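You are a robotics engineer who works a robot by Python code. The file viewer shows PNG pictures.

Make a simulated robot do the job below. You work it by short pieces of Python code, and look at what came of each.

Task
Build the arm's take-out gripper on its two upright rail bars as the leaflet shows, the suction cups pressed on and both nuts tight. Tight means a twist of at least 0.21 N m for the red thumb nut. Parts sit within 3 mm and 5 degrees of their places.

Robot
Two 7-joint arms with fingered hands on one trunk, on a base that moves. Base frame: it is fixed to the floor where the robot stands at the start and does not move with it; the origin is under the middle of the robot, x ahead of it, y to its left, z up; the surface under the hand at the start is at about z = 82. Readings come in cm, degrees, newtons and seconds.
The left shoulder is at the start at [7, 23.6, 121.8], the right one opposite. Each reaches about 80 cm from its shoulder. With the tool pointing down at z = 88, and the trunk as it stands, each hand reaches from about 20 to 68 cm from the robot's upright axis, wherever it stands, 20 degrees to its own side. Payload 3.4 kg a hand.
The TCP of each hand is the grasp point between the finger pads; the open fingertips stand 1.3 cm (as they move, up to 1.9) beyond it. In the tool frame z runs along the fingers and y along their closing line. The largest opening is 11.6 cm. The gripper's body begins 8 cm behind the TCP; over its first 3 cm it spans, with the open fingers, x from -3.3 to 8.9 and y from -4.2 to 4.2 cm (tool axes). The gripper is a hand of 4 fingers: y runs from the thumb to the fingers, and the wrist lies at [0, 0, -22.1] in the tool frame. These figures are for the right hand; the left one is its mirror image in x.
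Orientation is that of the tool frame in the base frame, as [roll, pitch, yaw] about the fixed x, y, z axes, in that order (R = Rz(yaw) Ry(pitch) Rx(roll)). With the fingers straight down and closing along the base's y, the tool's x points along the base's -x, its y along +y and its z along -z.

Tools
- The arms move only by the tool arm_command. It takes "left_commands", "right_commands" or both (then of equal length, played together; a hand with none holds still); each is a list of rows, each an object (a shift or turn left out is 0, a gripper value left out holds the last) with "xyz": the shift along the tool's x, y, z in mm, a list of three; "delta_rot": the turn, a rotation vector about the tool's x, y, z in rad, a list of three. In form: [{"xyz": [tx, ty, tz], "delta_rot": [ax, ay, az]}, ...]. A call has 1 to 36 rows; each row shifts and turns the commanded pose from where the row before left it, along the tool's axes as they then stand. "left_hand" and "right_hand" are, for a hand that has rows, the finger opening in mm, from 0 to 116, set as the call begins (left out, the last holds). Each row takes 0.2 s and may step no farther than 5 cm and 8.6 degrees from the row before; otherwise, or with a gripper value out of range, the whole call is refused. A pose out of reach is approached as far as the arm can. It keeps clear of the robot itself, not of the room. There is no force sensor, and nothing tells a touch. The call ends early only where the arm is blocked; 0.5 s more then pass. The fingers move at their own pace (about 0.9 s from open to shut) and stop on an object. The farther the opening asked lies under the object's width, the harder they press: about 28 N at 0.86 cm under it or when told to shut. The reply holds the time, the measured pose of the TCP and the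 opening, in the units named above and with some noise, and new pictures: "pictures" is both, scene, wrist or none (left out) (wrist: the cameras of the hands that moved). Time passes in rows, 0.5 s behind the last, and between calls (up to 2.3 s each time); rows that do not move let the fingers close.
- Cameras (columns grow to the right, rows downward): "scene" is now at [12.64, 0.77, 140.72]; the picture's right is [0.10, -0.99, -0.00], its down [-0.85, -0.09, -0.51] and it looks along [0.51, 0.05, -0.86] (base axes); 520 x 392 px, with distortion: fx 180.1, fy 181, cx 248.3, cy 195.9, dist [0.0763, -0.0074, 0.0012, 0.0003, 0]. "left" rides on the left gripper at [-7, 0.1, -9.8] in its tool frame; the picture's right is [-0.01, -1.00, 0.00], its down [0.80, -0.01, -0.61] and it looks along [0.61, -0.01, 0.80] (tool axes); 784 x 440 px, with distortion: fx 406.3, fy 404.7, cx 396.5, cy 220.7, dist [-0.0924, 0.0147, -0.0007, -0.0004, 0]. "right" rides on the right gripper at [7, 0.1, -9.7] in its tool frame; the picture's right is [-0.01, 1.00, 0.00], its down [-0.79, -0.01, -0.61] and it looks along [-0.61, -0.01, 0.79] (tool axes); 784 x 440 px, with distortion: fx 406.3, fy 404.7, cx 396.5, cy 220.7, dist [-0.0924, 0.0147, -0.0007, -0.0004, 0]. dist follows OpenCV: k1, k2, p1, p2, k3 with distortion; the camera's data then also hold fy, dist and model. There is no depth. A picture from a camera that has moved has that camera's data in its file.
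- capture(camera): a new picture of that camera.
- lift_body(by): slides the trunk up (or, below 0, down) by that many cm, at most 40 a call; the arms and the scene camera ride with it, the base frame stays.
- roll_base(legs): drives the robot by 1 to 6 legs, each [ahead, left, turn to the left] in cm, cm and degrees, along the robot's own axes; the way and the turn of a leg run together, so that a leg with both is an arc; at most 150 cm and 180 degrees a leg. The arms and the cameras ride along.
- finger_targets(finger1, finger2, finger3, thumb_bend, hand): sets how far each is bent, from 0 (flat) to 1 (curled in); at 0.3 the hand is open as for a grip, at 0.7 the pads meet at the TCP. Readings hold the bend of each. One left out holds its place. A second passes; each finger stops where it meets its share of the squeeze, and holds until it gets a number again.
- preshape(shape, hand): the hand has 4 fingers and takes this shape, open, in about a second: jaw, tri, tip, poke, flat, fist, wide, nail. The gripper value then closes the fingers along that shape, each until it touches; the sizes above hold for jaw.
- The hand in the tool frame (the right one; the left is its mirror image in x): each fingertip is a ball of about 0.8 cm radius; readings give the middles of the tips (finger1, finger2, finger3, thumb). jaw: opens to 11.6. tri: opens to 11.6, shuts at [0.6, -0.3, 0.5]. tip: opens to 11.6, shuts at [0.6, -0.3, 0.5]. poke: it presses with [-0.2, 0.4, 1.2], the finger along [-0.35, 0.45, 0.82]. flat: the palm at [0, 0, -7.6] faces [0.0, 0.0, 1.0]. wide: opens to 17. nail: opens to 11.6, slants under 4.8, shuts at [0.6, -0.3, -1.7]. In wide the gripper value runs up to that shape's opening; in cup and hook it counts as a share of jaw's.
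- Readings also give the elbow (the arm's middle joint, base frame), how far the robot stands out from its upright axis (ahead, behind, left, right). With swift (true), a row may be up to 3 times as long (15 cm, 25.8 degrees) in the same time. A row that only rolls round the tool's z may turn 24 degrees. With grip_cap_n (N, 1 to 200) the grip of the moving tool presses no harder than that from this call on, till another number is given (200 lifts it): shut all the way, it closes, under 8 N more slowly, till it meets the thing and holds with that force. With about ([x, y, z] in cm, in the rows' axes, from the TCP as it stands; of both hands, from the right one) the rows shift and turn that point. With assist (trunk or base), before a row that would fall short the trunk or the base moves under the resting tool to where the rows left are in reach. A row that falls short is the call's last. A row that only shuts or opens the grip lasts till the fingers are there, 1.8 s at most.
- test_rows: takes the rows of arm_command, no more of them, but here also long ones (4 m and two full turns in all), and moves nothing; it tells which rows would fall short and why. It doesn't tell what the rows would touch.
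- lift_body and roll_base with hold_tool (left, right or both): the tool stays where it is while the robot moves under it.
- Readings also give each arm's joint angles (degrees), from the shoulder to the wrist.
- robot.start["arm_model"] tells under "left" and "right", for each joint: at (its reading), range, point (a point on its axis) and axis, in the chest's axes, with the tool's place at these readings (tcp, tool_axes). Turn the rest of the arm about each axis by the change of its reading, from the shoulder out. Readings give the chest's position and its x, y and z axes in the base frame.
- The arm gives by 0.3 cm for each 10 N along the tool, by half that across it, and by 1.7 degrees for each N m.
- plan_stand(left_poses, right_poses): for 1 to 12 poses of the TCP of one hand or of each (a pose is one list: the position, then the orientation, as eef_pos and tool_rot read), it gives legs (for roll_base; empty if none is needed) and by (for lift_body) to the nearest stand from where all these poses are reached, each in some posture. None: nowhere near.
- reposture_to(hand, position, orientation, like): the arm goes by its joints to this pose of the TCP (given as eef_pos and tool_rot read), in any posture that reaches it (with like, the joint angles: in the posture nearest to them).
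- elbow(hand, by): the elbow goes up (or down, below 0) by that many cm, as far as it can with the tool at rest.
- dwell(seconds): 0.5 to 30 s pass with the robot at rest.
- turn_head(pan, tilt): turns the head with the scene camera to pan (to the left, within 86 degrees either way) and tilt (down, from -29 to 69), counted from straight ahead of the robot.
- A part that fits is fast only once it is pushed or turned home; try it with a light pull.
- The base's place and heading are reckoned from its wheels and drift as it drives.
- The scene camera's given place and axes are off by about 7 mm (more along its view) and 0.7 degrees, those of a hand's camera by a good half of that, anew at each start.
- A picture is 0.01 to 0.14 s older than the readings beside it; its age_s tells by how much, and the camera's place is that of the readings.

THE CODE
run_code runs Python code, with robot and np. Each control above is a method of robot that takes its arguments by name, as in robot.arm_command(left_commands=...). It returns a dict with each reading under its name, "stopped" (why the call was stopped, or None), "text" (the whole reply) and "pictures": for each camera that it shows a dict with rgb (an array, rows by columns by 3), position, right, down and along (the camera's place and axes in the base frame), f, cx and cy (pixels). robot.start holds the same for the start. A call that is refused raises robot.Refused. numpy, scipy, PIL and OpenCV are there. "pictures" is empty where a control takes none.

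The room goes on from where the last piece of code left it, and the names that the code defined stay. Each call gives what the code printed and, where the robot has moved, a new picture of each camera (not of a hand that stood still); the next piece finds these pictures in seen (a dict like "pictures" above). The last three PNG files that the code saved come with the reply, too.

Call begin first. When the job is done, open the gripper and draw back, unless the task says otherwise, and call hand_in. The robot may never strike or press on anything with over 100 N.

Request:
begin()

```text
The code runs in /workdir/runs/start0.
time_s: 0.0
left_eef_pos: [51.56, 21.72, 118.6]
left_tool_rot: [-180.0, -0.1, 180.0]
left_grip_width: 11.59
left_shape: jaw
left_bend: [0.3, 0.3, 0.3, 0.3]
left_fingertips: [[-1.91, 6.54, 0.48], [1.88, 6.59, 0.45], [1.92, -6.6, 0.57], [-1.91, -6.61, 0.56]]
left_joint angles: [102.7, 38.6, -73.8, 79.4, -84.1, 115.3, -46.4]
left_elbow: [29.52, 38.34, 127.8]
right_eef_pos: [54.6, -15.91, 119.84]
right_tool_rot: [-180.0, 0.0, 179.8]
right_grip_width: 11.59
right_shape: jaw
right_bend: [0.3, 0.3, 0.3, 0.3]
right_fingertips: [[1.92, 6.6, 0.46], [-1.89, 6.57, 0.46], [-1.85, -6.59, 0.49], [1.97, -6.63, 0.48]]
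right_joint angles: [104.5, 24.0, -73.9, 63.9, -87.4, 115.3, 132.3]
right_elbow: [32.07, -32.36, 129.1]
trunk travel left (down, up): [-72.5, 21.5]
robot x, y, heading: [-0.13, -0.15, 0.2]
stands out: [61.1, 26.3, 45.8, 39.5]
chest position: [0.43, 0.08, 121.83]
chest axes: [[1.0, 0.0, -0.0034], [0.0, 1.0, -0.0003], [0.0034, 0.0003, 1.0]]
head pan, tilt: [5.9, 59.0]
at 0 s; pictures: scene, right, left
```

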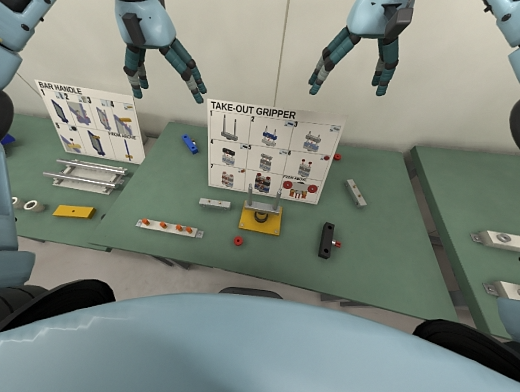

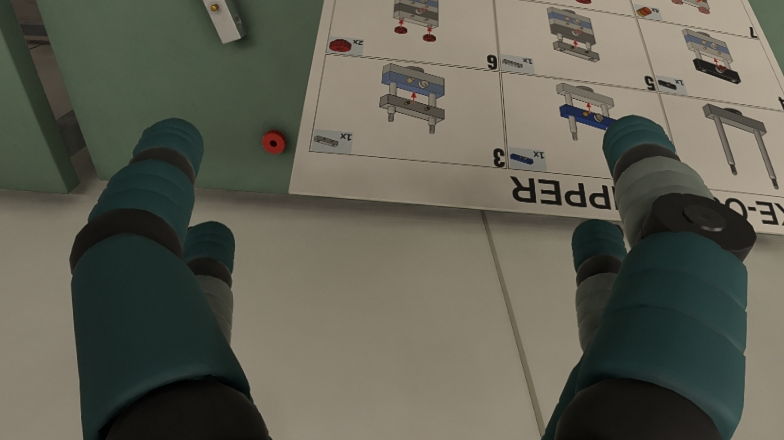

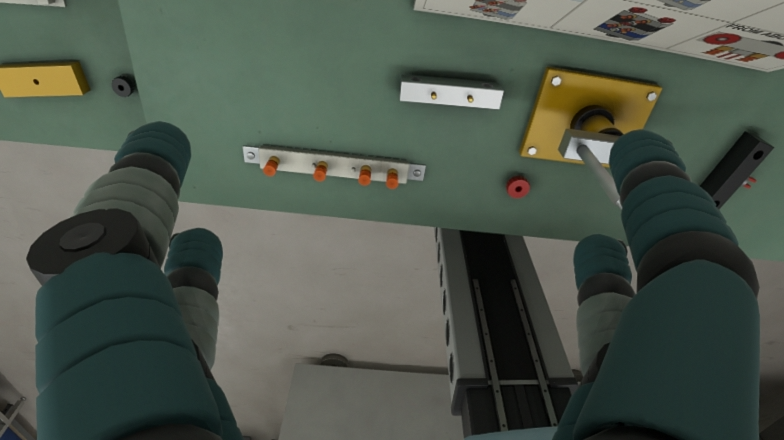

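```python
import numpy as np, cv2, json
from PIL import Image
s=robot.start
for k,v in s.items():
    if k!='pictures': print(k, v if k!='text' else '')
for c,p in s['pictures'].items():
    print(c,{k:(v if k!='rgb' else v.shape) for k,v in p.items()})
im=Image.fromarray(s['pictures']['scene']['rgb'])
im.crop((110,80,430,290)).resize((1600,1050),Image.LANCZOS).save('a.png')
```

```text
stopped None
text 
time_s 0.0
left_eef_pos [51.56, 21.72, 118.6]
left_tool_rot [-180.0, -0.1, 180.0]
left_grip_width 11.59
left_shape jaw
left_bend [0.3, 0.3, 0.3, 0.3]
left_fingertips [[-1.91, 6.54, 0.48], [1.88, 6.59, 0.45], [1.92, -6.6, 0.57], [-1.91, -6.61, 0.56]]
left_joint angles [102.7, 38.6, -73.8, 79.4, -84.1, 115.3, -46.4]
left_elbow [29.52, 38.34, 127.8]
right_eef_pos [54.6, -15.91, 119.84]
right_tool_rot [-180.0, 0.0, 179.8]
right_grip_width 11.59
right_shape jaw
right_bend [0.3, 0.3, 0.3, 0.3]
right_fingertips [[1.92, 6.6, 0.46], [-1.89, 6.57, 0.46], [-1.85, -6.59, 0.49], [1.97, -6.63, 0.48]]
right_joint angles [104.5, 24.0, -73.9, 63.9, -87.4, 115.3, 132.3]
right_elbow [32.07, -32.36, 129.1]
trunk travel left (down, up) [-72.5, 21.5]
robot x, y, heading [-0.13, -0.15, 0.2]
stands out [61.1, 26.3, 45.8, 39.5]
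chest position [0.43, 0.08, 121.83]
chest axes [[1.0, 0.0, -0.0034], [0.0, 1.0, -0.0003], [0.0034, 0.0003, 1.0]]
head pan, tilt [5.9, 59.0]
arm_model {'left': {'at': [102.7, 38.56, -73.8, 79.35, -84.1, 115.28, -46.44], 'range': [[-66.0, 170.0], [-23.0, 147.0], [-147.0, 147.0], [2.0, 144.0], [-164.0, 164.0], [-115.0, 115.0], [-172.0, 172.0]], 'point': [[6.58, 16.88, 0.04], [6.58, 23.57, 0.04], [12.84, 28.69, 1.47], [28.93, 38.47, 5.98], [37.14, 34.57, 10.44], [50.62, 21.71, 19.32], [50.65, 21.72, 13.82]], 'axis': [[0.0, -1.0, -0.0003], [-0.2232, -0.0003, 0.9748], [-0.7623, -0.6232, -0.1747], [0.3838, -0.2179, -0.8974], [-0.6531, 0.623, -0.4306], [0.6888, 0.7249, 0.0041], [-0.0057, -0.0002, 1.0]], 'slides': [False, False, False, False, False, False, False], 'tcp': [50.75, 21.72, -2.82], 'tool_axes': [[-1.0, -0.0003, -0.0057], [-0.0003, 1.0, 0.0002], [0.0057, 0.0002, -1.0]]}, 'right': {'at': [104.45, 24.04, -73.85, 63.88, -87.42, 115.31, 132.34], 'range': [[-66.0, 170.0], [-23.0, 147.0], [-147.0, 147.0], [2.0, 144.0], [-164.0, 164.0], [-115.0, 115.0], [-172.0, 172.0]], 'point': [[6.58, -16.95, 0.03], [6.58, -23.64, 0.03], [13.83, -26.99, 1.92], [31.63, -32.27, 7.39], [39.99, -28.52, 11.72], [53.73, -15.97, 20.64], [53.77, -15.97, 15.14]], 'axis': [[0.0, -1.0, -0.0003], [0.2529, 0.0003, -0.9675], [0.8836, -0.4075, 0.2308], [-0.3525, -0.2543, 0.9006], [0.6658, 0.6081, 0.4323], [-0.6727, 0.7399, -0.0046], [0.007, 0.0002, -1.0]], 'slides': [False, False, False, False, False, False, False], 'tcp': [53.88, -15.97, -1.5], 'tool_axes': [[-1.0, 0.001, -0.007], [0.001, 1.0, 0.0002], [0.007, 0.0002, -1.0]]}}
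scene {'position': array([ 12.64,   0.77, 140.72]), 'right': array([ 1.022e-01, -9.948e-01, -1.000e-04]), 'down': array([-0.854 , -0.0877, -0.5128]), 'along': array([ 0.5102,  0.0524, -0.8585]), 'f': 180.1, 'cx': 248.3, 'cy': 195.9, 'fy': 181.0, 'dist': array([ 0.0763, -0.0074,  0.0012,  0.0003,  0.    ]), 'model': 'radial', 'age_s': 0.021, 'rgb': (392, 520, 3)}
right {'position': array([ 47.59, -15.72, 129.64]), 'right': array([ 1.010e-02,  9.999e-01, -2.000e-04]), 'down': array([ 0.7946, -0.0079,  0.607 ]), 'along': array([ 0.607 , -0.0062, -0.7947]), 'f': 406.3, 'cx': 396.5, 'cy': 220.7, 'fy': 404.7, 'dist': array([-0.0924,  0.0147, -0.0007, -0.0004,  0.    ]), 'model': 'radial', 'age_s': 0.027, 'rgb': (440, 784, 3)}
left {'position': array([ 58.57,  21.82, 128.24]), 'right': array([ 9.3e-03, -1.0e+00,  3.0e-04]), 'down': array([-0.7928, -0.0071,  0.6095]), 'along': array([-0.6094, -0.006 , -0.7928]), 'f': 406.3, 'cx': 396.5, 'cy': 220.7, 'fy': 404.7, 'dist': array([-0.0924,  0.0147, -0.0007, -0.0004,  0.    ]), 'model': 'radial', 'age_s': 0.03, 'rgb': (440, 784, 3)}
at 0 s; pictures: a.png
```

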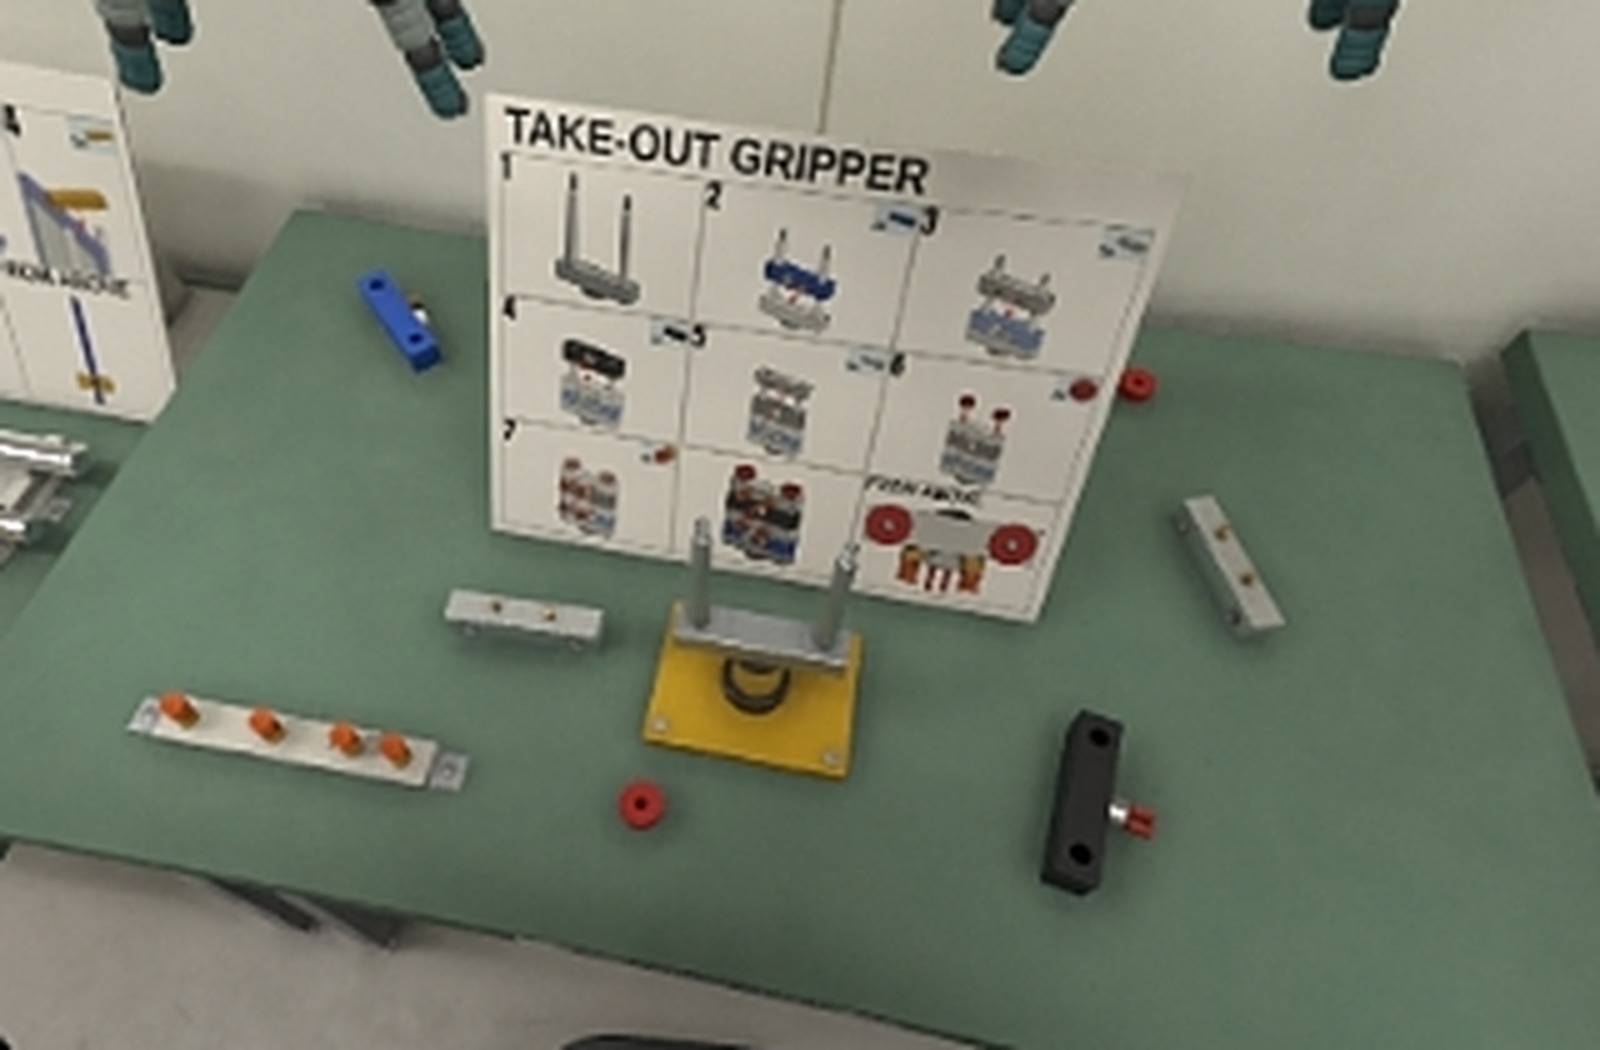

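```python
from scipy.spatial.transform import Rotation as Rot
np.set_printoptions(precision=2,suppress=True,linewidth=160)
ST={'r':robot.start}
def rpy2R(r): return Rot.from_euler('xyz',r,degrees=True).as_matrix()
def R2rpy(R): return Rot.from_matrix(R).as_euler('xyz',degrees=True)
def pose(h,r=None):
    r=r or ST['r']; return np.array(r[h+'_eef_pos'],float), rpy2R(r[h+'_tool_rot'])
def Kof(p): return np.array([[p['f'],0,p['cx']],[0,p['fy'],p['cy']],[0,0,1.]])
def Rc(p):
    M=np.array([p['right'],p['down'],p['along']],float).T
    u,s_,vt=np.linalg.svd(M); return u@vt
def ray(p,uv):
    n=cv2.undistortPointsIter(np.array([[uv]],float),Kof(p),np.array(p['dist'],float),None,None,(3,100,1e-9))[0,0]
    d=Rc(p)@np.array([n[0],n[1],1.]); return np.array(p['position'],float), d/np.linalg.norm(d)
def onz(p,uv,z):
    o,d=ray(p,uv); return o+d*(z-o[2])/d[2]
def proj(p,P):
    P=np.atleast_2d(np.array(P,float)); Q=(P-p['position'])@Rc(p)
    uv,_=cv2.projectPoints(Q,np.zeros(3),np.zeros(3),Kof(p),np.array(p['dist'],float)); return uv[:,0].squeeze()
def tri(obs):
    A=np.zeros((3,3));b=np.zeros(3);rs=[]
    for p,uv in obs:
        o,d=ray(p,uv);M=np.eye(3)-np.outer(d,d);A+=M;b+=M@o;rs.append((o,M))
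    X=np.linalg.solve(A,b); return X,np.array([np.linalg.norm(M@(X-o)) for o,M in rs])
def crop(p,box=None,sc=3,name='a.png',rot=0,grid=0,gain=1):
    rgb=p['rgb'] if isinstance(p,dict) else p
    if gain!=1: rgb=np.clip(255*(rgb/255.)**(1/gain),0,255).astype(np.uint8)
    if box is None: box=(0,0,rgb.shape[1],rgb.shape[0])
    box=[int(round(b)) for b in box]
    im=Image.fromarray(rgb).crop(box); im=im.resize((int(im.width*sc),int(im.height*sc)),Image.BICUBIC)
    if grid:
        from PIL import ImageDraw
        d=ImageDraw.Draw(im)
        for x in range((box[0]//grid+1)*grid,box[2],grid):
            X=(x-box[0]+.5)*sc; d.line([X,0,X,8],fill=(255,255,0)); d.text((X+2,8),str(x),fill=(255,255,0))
            for y in range((box[1]//grid+1)*grid,box[3],grid):
                Y=(y-box[1]+.5)*sc; d.line([X-2,Y,X+2,Y],fill=(0,255,255)); d.line([X,Y-2,X,Y+2],fill=(0,255,255))
        for y in range((box[1]//grid+1)*grid,box[3],grid):
            Y=(y-box[1]+.5)*sc; d.line([0,Y,8,Y],fill=(255,255,0)); d.text((10,Y-5),str(y),fill=(255,255,0))
    if rot: im=im.rotate(rot,expand=True)
    if name: im.save(name)
    return im
P0=robot.start['pictures']; sc=P0['scene']
def c2(x,y): return (110+x/5-.5,80+y/5-.5)
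for n,xy in dict(blue=(400,320),greyL=(525,615),greyR=(1230,565),black=(1085,800),nut1=(641,805),nut2=(1137,384),cupL=(178,708),cupR=(395,748),lfBL=(492,528),lfBR=(1035,622),plate1=(645,742),plate2=(848,777),tabFL=(0,835),tabFR=(1000,1045),tabBL=(295,212),tabBR=(1462,362)).items():
    print(n,onz(sc,c2(*xy),82.5))
print('nut2',tri([(sc,c2(1137,384)),(P0['right'],(274,142))]))
print('nut1',tri([(sc,c2(641,805)),(P0['left'],(518,187))]))
print('lf top R',tri([(sc,c2(1190,176)),(P0['right'],(289,193))]))
print('plate',tri([(sc,c2(660,724)),(P0['left'],(532,151))]))
```

```text
blue [71.65 33.34 82.5 ]
greyL [43.17 16.4  82.5 ]
greyR [ 52.79 -35.12  82.5 ]
black [ 33.56 -22.54  82.5 ]
nut1 [30.09  6.05 82.5 ]
nut2 [ 70.42 -30.99  82.5 ]
cupL [33.8  38.23 82.5 ]
cupR [32.33 23.   82.5 ]
lfBL [50.48 20.46 82.5 ]
lfBR [ 46.43 -20.64  82.5 ]
plate1 [34.37  6.35 82.5 ]
plate2 [33.37 -7.37 82.5 ]
tabFL [24.73 45.41 82.5 ]
tabFR [ 18.87 -15.96  82.5 ]
tabBL [84.54 46.9  82.5 ]
tabBR [ 74.95 -57.07  82.5 ]
nut2 (array([ 71.17, -31.7 ,  81.68]), array([0.27, 0.27]))
nut1 (array([29.87,  5.75, 83.54]), array([0.22, 0.22]))
lf top R (array([ 62.83, -23.03, 106.57]), array([0.21, 0.21]))
plate (array([35.35,  5.15, 83.84]), array([0.27, 0.27]))
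at 0 s; pictures: none, as the robot has not moved
```

```python
CMD={h:pose(h) for h in('left','right')}
def upd(r):
    ST['r']=r
    if r.get('stopped'): print('STOPPED:',r['stopped'])
    return r
def sync(h): CMD[h]=pose(h)
def mkrows(p0,R0,p1,R1,step=3.0,astep=7.0,n=None):
    rv=Rot.from_matrix(R0.T@R1).as_rotvec()
    if n is None: n=int(max(1,np.ceil(np.linalg.norm(p1-p0)/step-1e-6),np.ceil(np.degrees(np.linalg.norm(rv))/astep-1e-6)))
    rows=[];R=R0.copy();dR=Rot.from_rotvec(rv/n).as_matrix()
    for i in range(n):
        rows.append({'xyz':[float(x) for x in R.T@(p1-p0)/n*10],'delta_rot':[float(x) for x in rv/n]}); R=R@dR
    return rows
def pathrows(h,wps,step=3.0,astep=7.0):
    p0,R0=CMD[h];rows=[]
    for p,R in wps:
        p=p0 if p is None else np.array(p,float); R=R0 if R is None else R
        rows+=mkrows(p0,R0,p,R,step,astep);p0,R0=p,R
    return rows,(p0,R0)
def err(h):
    p,R=pose(h);pc,Rcm=CMD[h]
    return p-pc,np.degrees(Rot.from_matrix(R@Rcm.T).as_rotvec())
def show(h):
    r=ST['r'];e=err(h)
    print(h,'t',r['time_s'],'pos',r[h+'_eef_pos'],'rot',r[h+'_tool_rot'],'w',r[h+'_grip_width'],'err',e[0],e[1],'q',r[h+'_joint angles'])
def path(h,wps,grip=None,step=3.0,astep=7.0,pics='none',hold=0,quiet=False,**kw):
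    rows,end=pathrows(h,wps,step,astep)
    rows+=[{'xyz':[0,0,0]}]*hold
    while rows:
        ch,rows=rows[:36],rows[36:]
        a={h+'_commands':ch}
        if grip is not None: a[h+'_hand']=grip
        if pics!='none' and not rows: a['pictures']=pics
        r=upd(robot.arm_command(**a,**kw))
        if r.get('stopped'):
            sync(h); show(h); return r
    CMD[h]=end
    if not quiet: show(h)
    return r
def go(h,p=None,R=None,**kw): return path(h,[(p,R)],**kw)
def rel(h,d,**kw): return go(h,CMD[h][0]+np.array(d,float),**kw)
def test(h,wps):
    rows,_=pathrows(h,wps,step=1000,astep=60)
    r=robot.test_rows(**{h+'_commands':rows}); return r['text'] if isinstance(r,dict) else r
def cap(c):
    r=robot.capture(camera=c); return r['pictures'][c]
def Rz(a): return Rot.from_euler('z',a,degrees=True).as_matrix()
def Ry(a): return Rot.from_euler('y',a,degrees=True).as_matrix()
def Rx(a): return Rot.from_euler('x',a,degrees=True).as_matrix()
D0=rpy2R([180,0,180])
R1=Rz(-5)@Ry(-15)@D0
print(R1)
camoff=np.array([7,0.1,-9.7])
p1=np.array([38,-9,114.])-R1@camoff
print(p1)
print(test('right',[(p1,R1)]))
```

```text
[[-0.96  0.09  0.26]
 [ 0.08  1.   -0.02]
 [-0.26  0.   -0.97]]
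[ 47.23  -9.91 106.44]
every row is in reach
right fingertips at the last pose, as now bent (base frame): [[46.0, -3.2, 105.6], [49.7, -3.5, 106.6], [48.6, -16.7, 106.6], [44.9, -16.4, 105.6]]
at 0 s; pictures: scene
```

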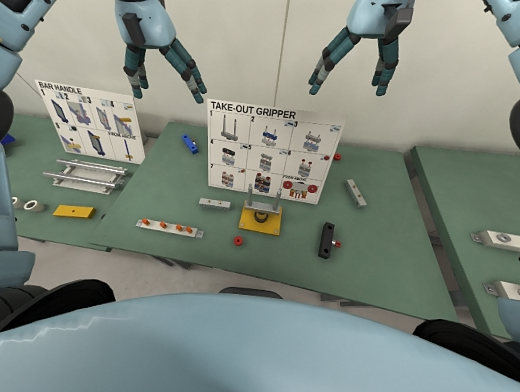

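```python
b,e=tri([(sc,c2(699,622)),(P0['left'],(582,150))]);print('rail base L',b,e)
for z in (94,97,100,103): print(z,onz(sc,c2(703,520),z),onz(sc,c2(852,548),z))
p1=np.array([37,-8,117.])-R1@camoff
r=go('right',p1,R1,pics='wrist')
crop(r['pictures']['right'],sc=2,rot=180,name='a.png',gain=1.3)
```

```text
rail base L [39.41  2.85 91.27] [0.39 0.39]
94 [44.96  3.52 94.  ] [43.82 -5.82 94.  ]
97 [42.89  3.35 97.  ] [41.82 -5.4  97.  ]
100 [ 40.81   3.17 100.  ] [ 39.81  -4.97 100.  ]
103 [ 38.74   2.99 103.  ] [ 37.81  -4.55 103.  ]
right t 2.5 pos [46.2, -8.98, 109.5] rot [179.7, 15.1, 175.0] w 11.59 err [-0.03 -0.07  0.06] [ 0.28 -0.12  0.08] q [104.4, 35.9, -88.6, 111.3, -90.6, 92.0, 170.2]
at 3 s; pictures: scene, right, a.png
```

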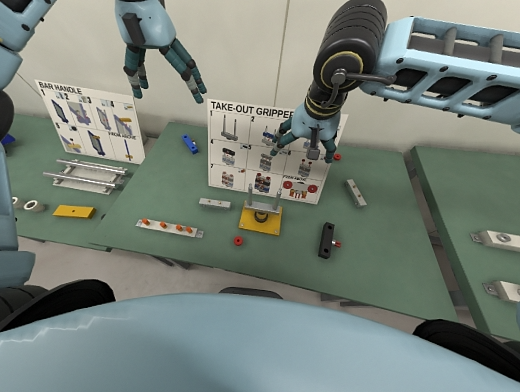

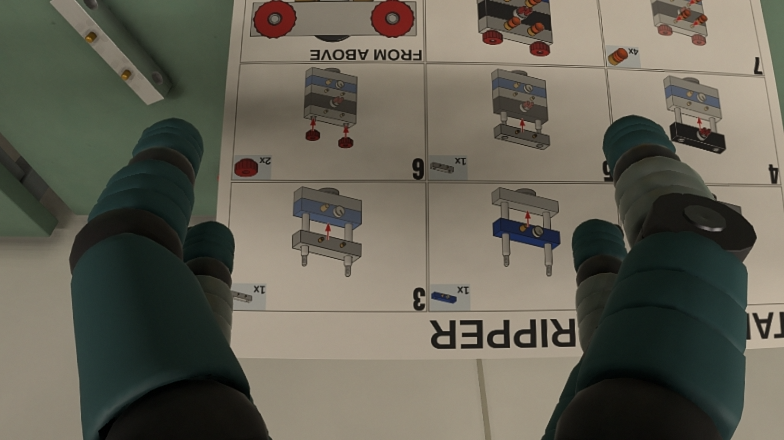

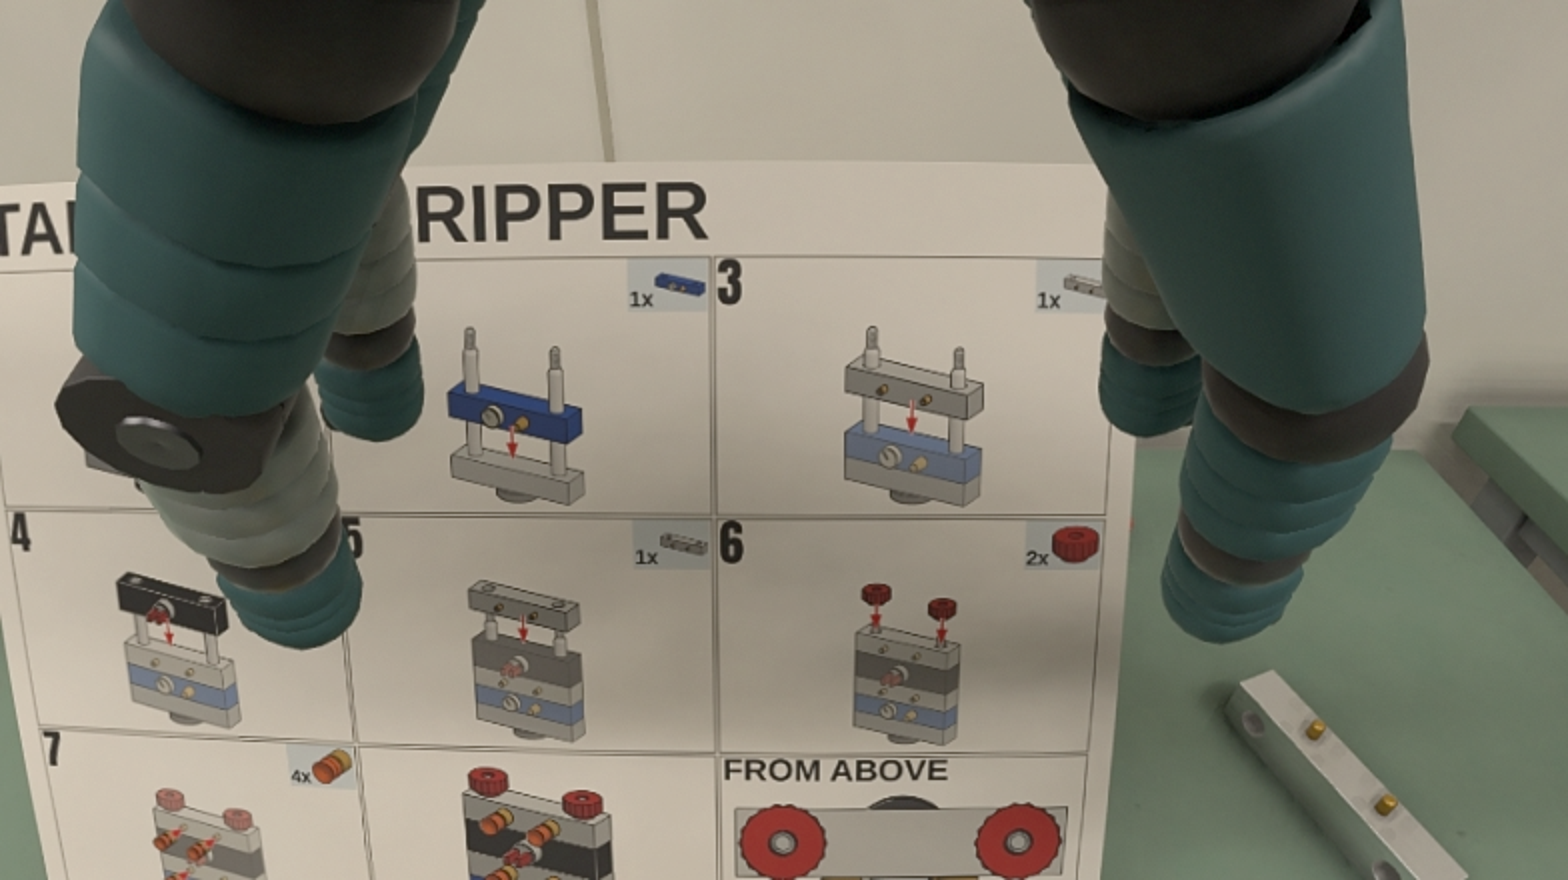

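```python
L1=r['pictures']['right']
R2=Rz(-5)@D0
r=go('right',np.array([41.5,-6,110.])-R2@camoff,R2,pics='wrist')
L2=r['pictures']['right']
crop(L2,box=(180,0,784,300),sc=2.6,rot=180,name='a.png',gain=1.4)
r=go('right',np.array([44,1,112.])-R2@camoff,R2,pics='wrist')
L3=r['pictures']['right']
crop(L3,box=(180,0,784,400),sc=2.6,rot=180,name='b.png',gain=1.4)
```

```text
right t 4.0 pos [48.35, -6.76, 100.36] rot [179.9, 0.2, 175.0] w 11.59 err [-0.11 -0.05  0.06] [ 0.08 -0.21  0.  ] q [93.3, 26.5, -92.5, 92.1, -87.3, 88.6, 160.5]
right t 5.3 pos [50.87, 0.27, 102.44] rot [-179.8, 0.0, 174.9] w 11.59 err [-0.09 -0.02  0.14] [-0.2   0.02 -0.1 ] q [94.5, 10.2, -91.1, 73.7, -85.8, 90.9, 158.5]
at 5 s; pictures: scene, right, a.png, b.png
```

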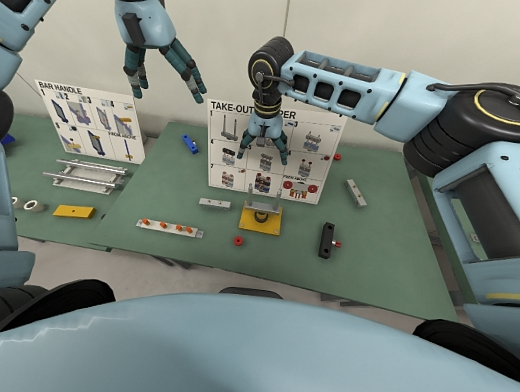

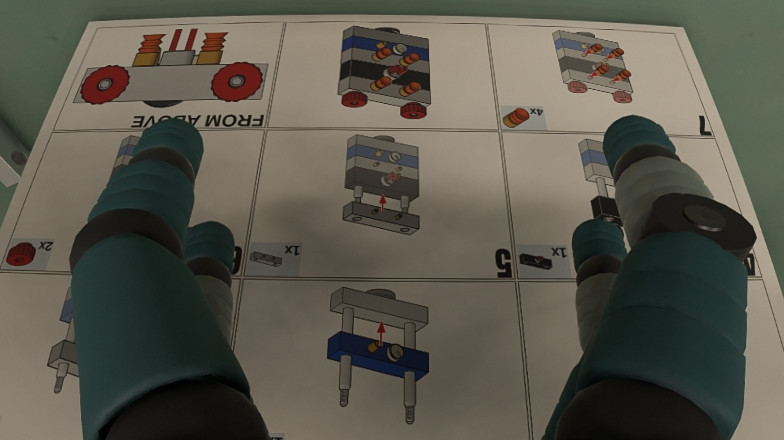

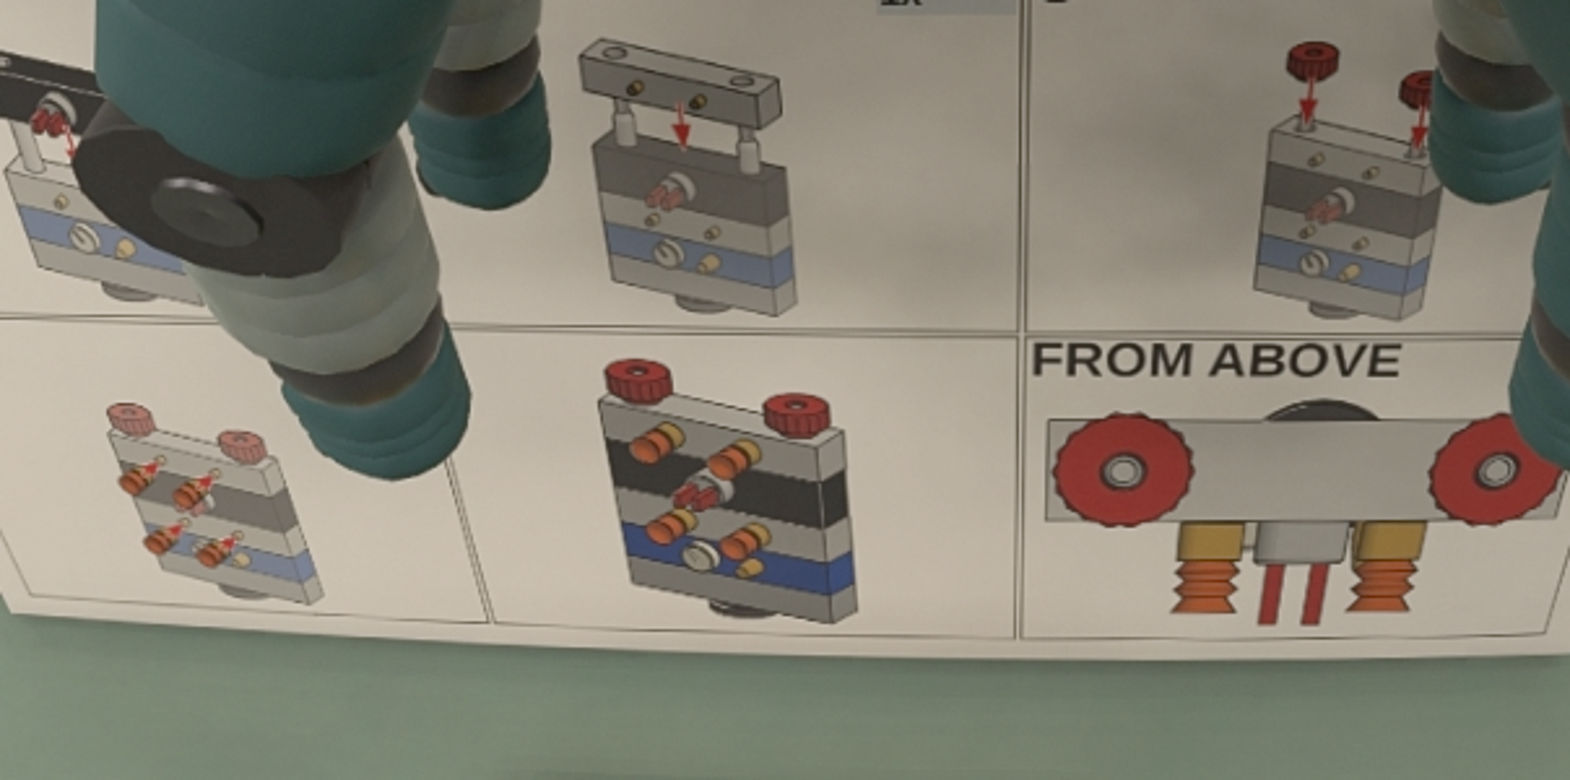

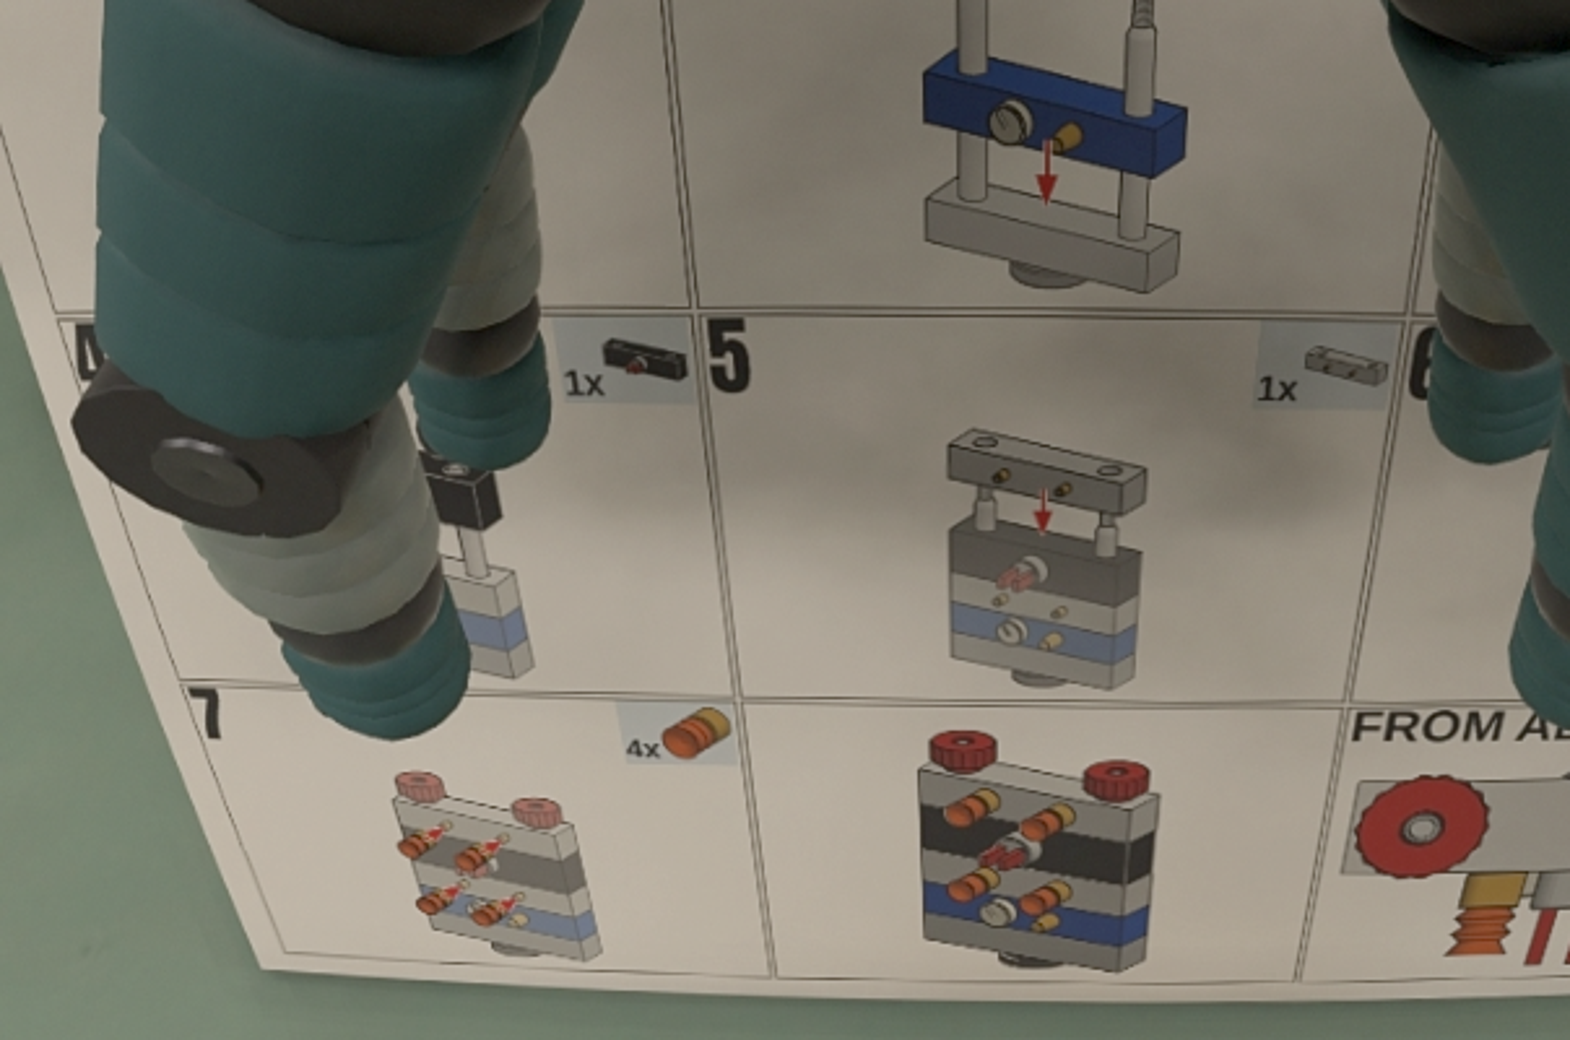

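```python
V={}
r=path('right',[([48,0,110],R2),([36,-1,110],R2)],pics='wrist')
V['f1']=r['pictures']['right']
crop(V['f1'],box=(180,0,620,300),sc=3,rot=180,name='a.png',gain=1.4)
print(test('right',[([30,-1,108],R2),([30,-1,102],R2)]))
```

```text
right t 7.5 pos [35.98, -0.91, 110.07] rot [-179.9, 0.1, 175.1] w 11.59 err [-0.02  0.09  0.07] [-0.11 -0.09  0.1 ] q [133.1, 17.8, -111.4, 109.5, -52.3, 73.4, 173.0]
every row is in reach
right fingertips at the last pose, as now bent (base frame): [[28.6, 5.7, 101.7], [32.4, 5.4, 101.7], [31.3, -7.8, 101.7], [27.5, -7.5, 101.7]]
at 7 s; pictures: scene, right, a.png
```

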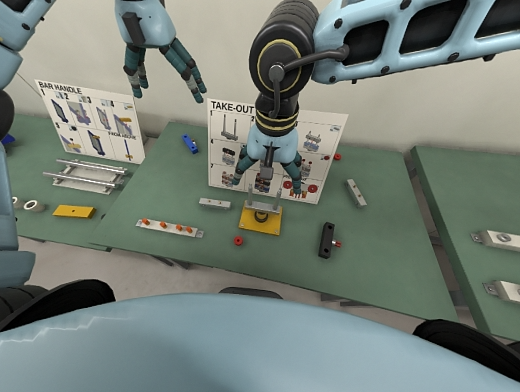

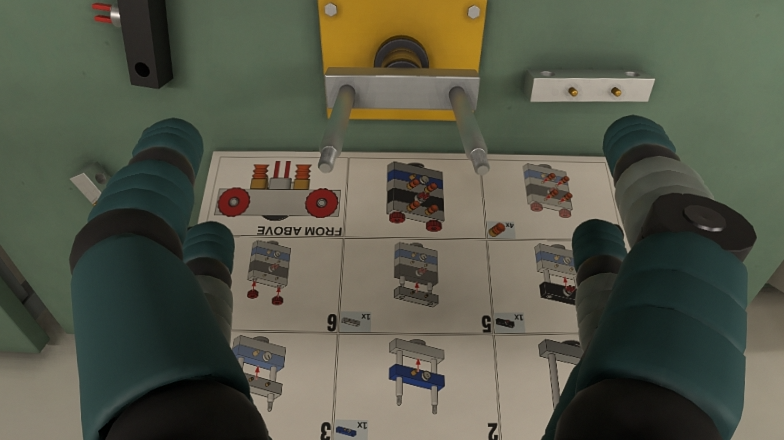

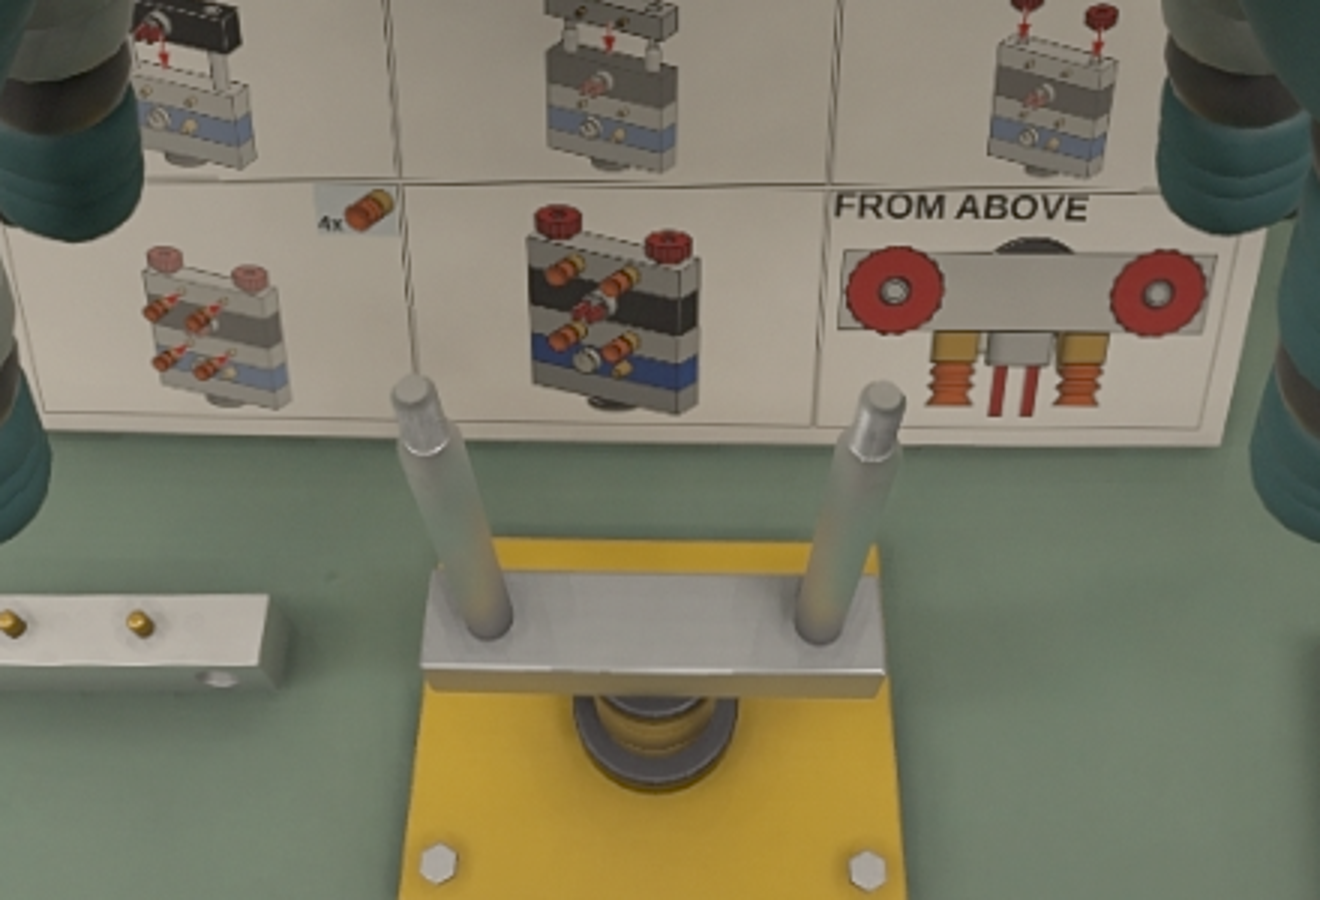

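```python
Rr=Rz(20)@D0
print(test('right',[([36,-24,110],Rr),([28,-25,96],Rr)]))
print(test('left',[([40,28,110],D0),([38,27,94],D0)]))
r=path('right',[([34,-24,110],Rr),([28,-25,96],Rr)],pics='wrist'); V['blk1']=r['pictures']['right']
r=path('left',[([40,28,110],D0),([38,28,94],D0)],pics='wrist'); V['cups1']=r['pictures']['left']
```

```text
right hand would fall short: row 2 (row 2: joint 4 at its end (1 is at the shoulder); short by 5.0 cm and 0.0 degrees; the last pose is in reach with the trunk moved by 10.0 cm; with assist the robot looks for a place from which the rows are in reach)
right fingertips at the last pose, as now bent (base frame): [[23.9, -19.5, 95.6], [27.5, -18.2, 95.6], [32.1, -30.6, 95.6], [28.5, -31.9, 95.6]]
every row is in reach
left fingertips at the last pose, as now bent (base frame): [[39.8, 33.6, 93.6], [36.0, 33.6, 93.6], [36.0, 20.4, 93.6], [39.8, 20.4, 93.6]]
right t 10.4 pos [30.53, -24.67, 101.76] rot [179.8, -0.2, -159.9] w 11.59 err [2.53 0.33 5.76] [0.12 0.26 0.1 ] q [124.3, 80.3, -120.9, 144.1, -84.1, 87.4, 132.1]
left t 14.2 pos [38.01, 28.11, 93.98] rot [-180.0, -0.1, 180.0] w 11.59 err [ 0.01  0.11 -0.02] [-0.   0.1  0. ] q [83.7, 75.6, -95.3, 125.4, -97.9, 81.7, -39.5]
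at 14 s; pictures: scene, right, left
```

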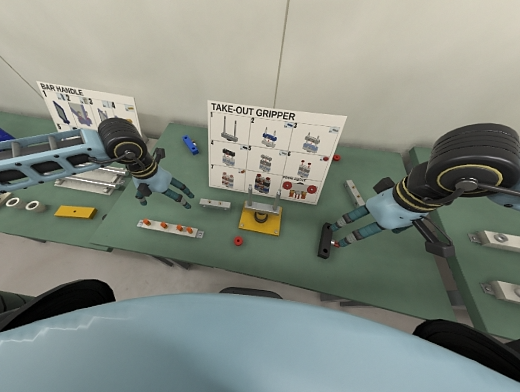

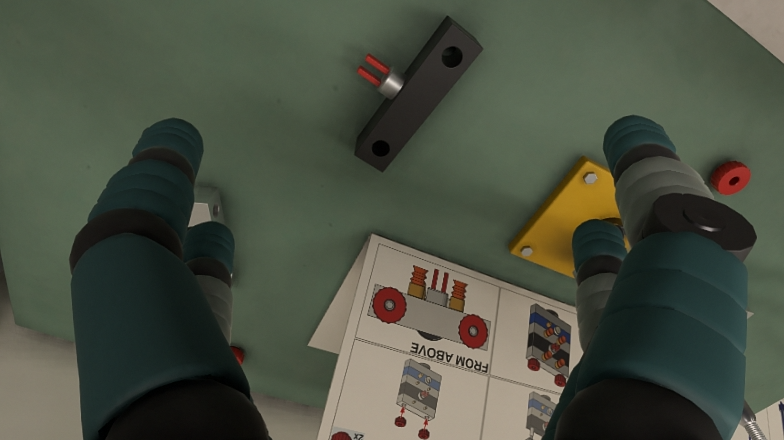

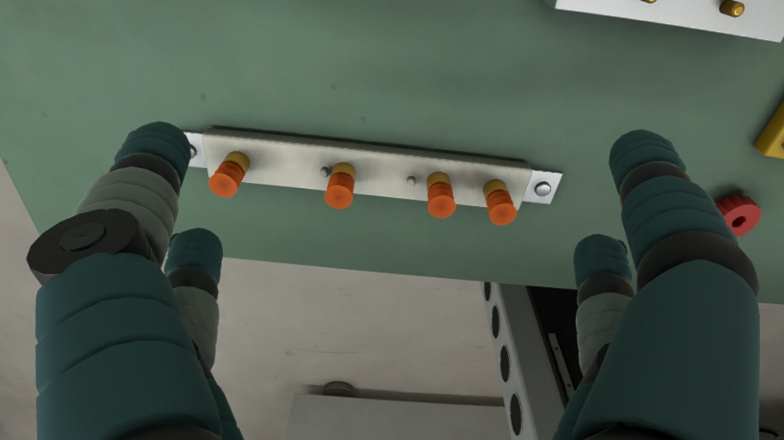

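```python
crop(V['cups1'],box=(170,100,590,260),sc=3.7,name='a.png',gain=1.3)
crop(V['blk1'],box=(320,0,520,190),sc=5,name='b.png',gain=1.8)
r=upd(robot.arm_command(right_commands=[{'xyz':[0,0,-20]}]))
print(r['text'])
```

```text
time_s: 15.0
left_eef_pos: [38.05, 28.09, 94.01]
left_tool_rot: [-180.0, -0.1, 180.0]
left_grip_width: 11.59
left_shape: jaw
left_bend: [0.3, 0.3, 0.3, 0.3]
left_fingertips: [[-1.91, 6.54, 0.48], [1.88, 6.59, 0.45], [1.92, -6.6, 0.57], [-1.91, -6.61, 0.56]]
left_joint angles: [83.7, 75.5, -95.2, 125.3, -97.8, 81.7, -39.5]
left_elbow: [16.45, 49.7, 121.03]
right_eef_pos: [30.48, -24.43, 103.69]
right_tool_rot: [179.8, -0.2, -159.9]
right_grip_width: 11.59
right_shape: jaw
right_bend: [0.3, 0.3, 0.3, 0.3]
right_fingertips: [[1.92, 6.6, 0.46], [-1.89, 6.57, 0.46], [-1.85, -6.59, 0.49], [1.97, -6.63, 0.48]]
right_joint angles: [126.1, 79.8, -118.1, 143.5, -80.0, 89.7, 132.1]
right_elbow: [13.79, -49.96, 125.94]
right joints allow a turn about the tool's z of: [40.0, -300.0]
trunk travel left (down, up): [-72.9, 21.1]
robot x, y, heading: [-0.13, -0.15, 0.2]
stands out: [47.5, 26.3, 56.0, 56.6]
chest position: [0.17, -0.0, 122.22]
chest axes: [[1.0, 0.0, -0.0018], [0.0, 1.0, -0.0001], [0.0018, 0.0001, 1.0]]
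head pan, tilt: [5.9, 59.0]
at 15 s; pictures: scene, right, a.png, b.png
```

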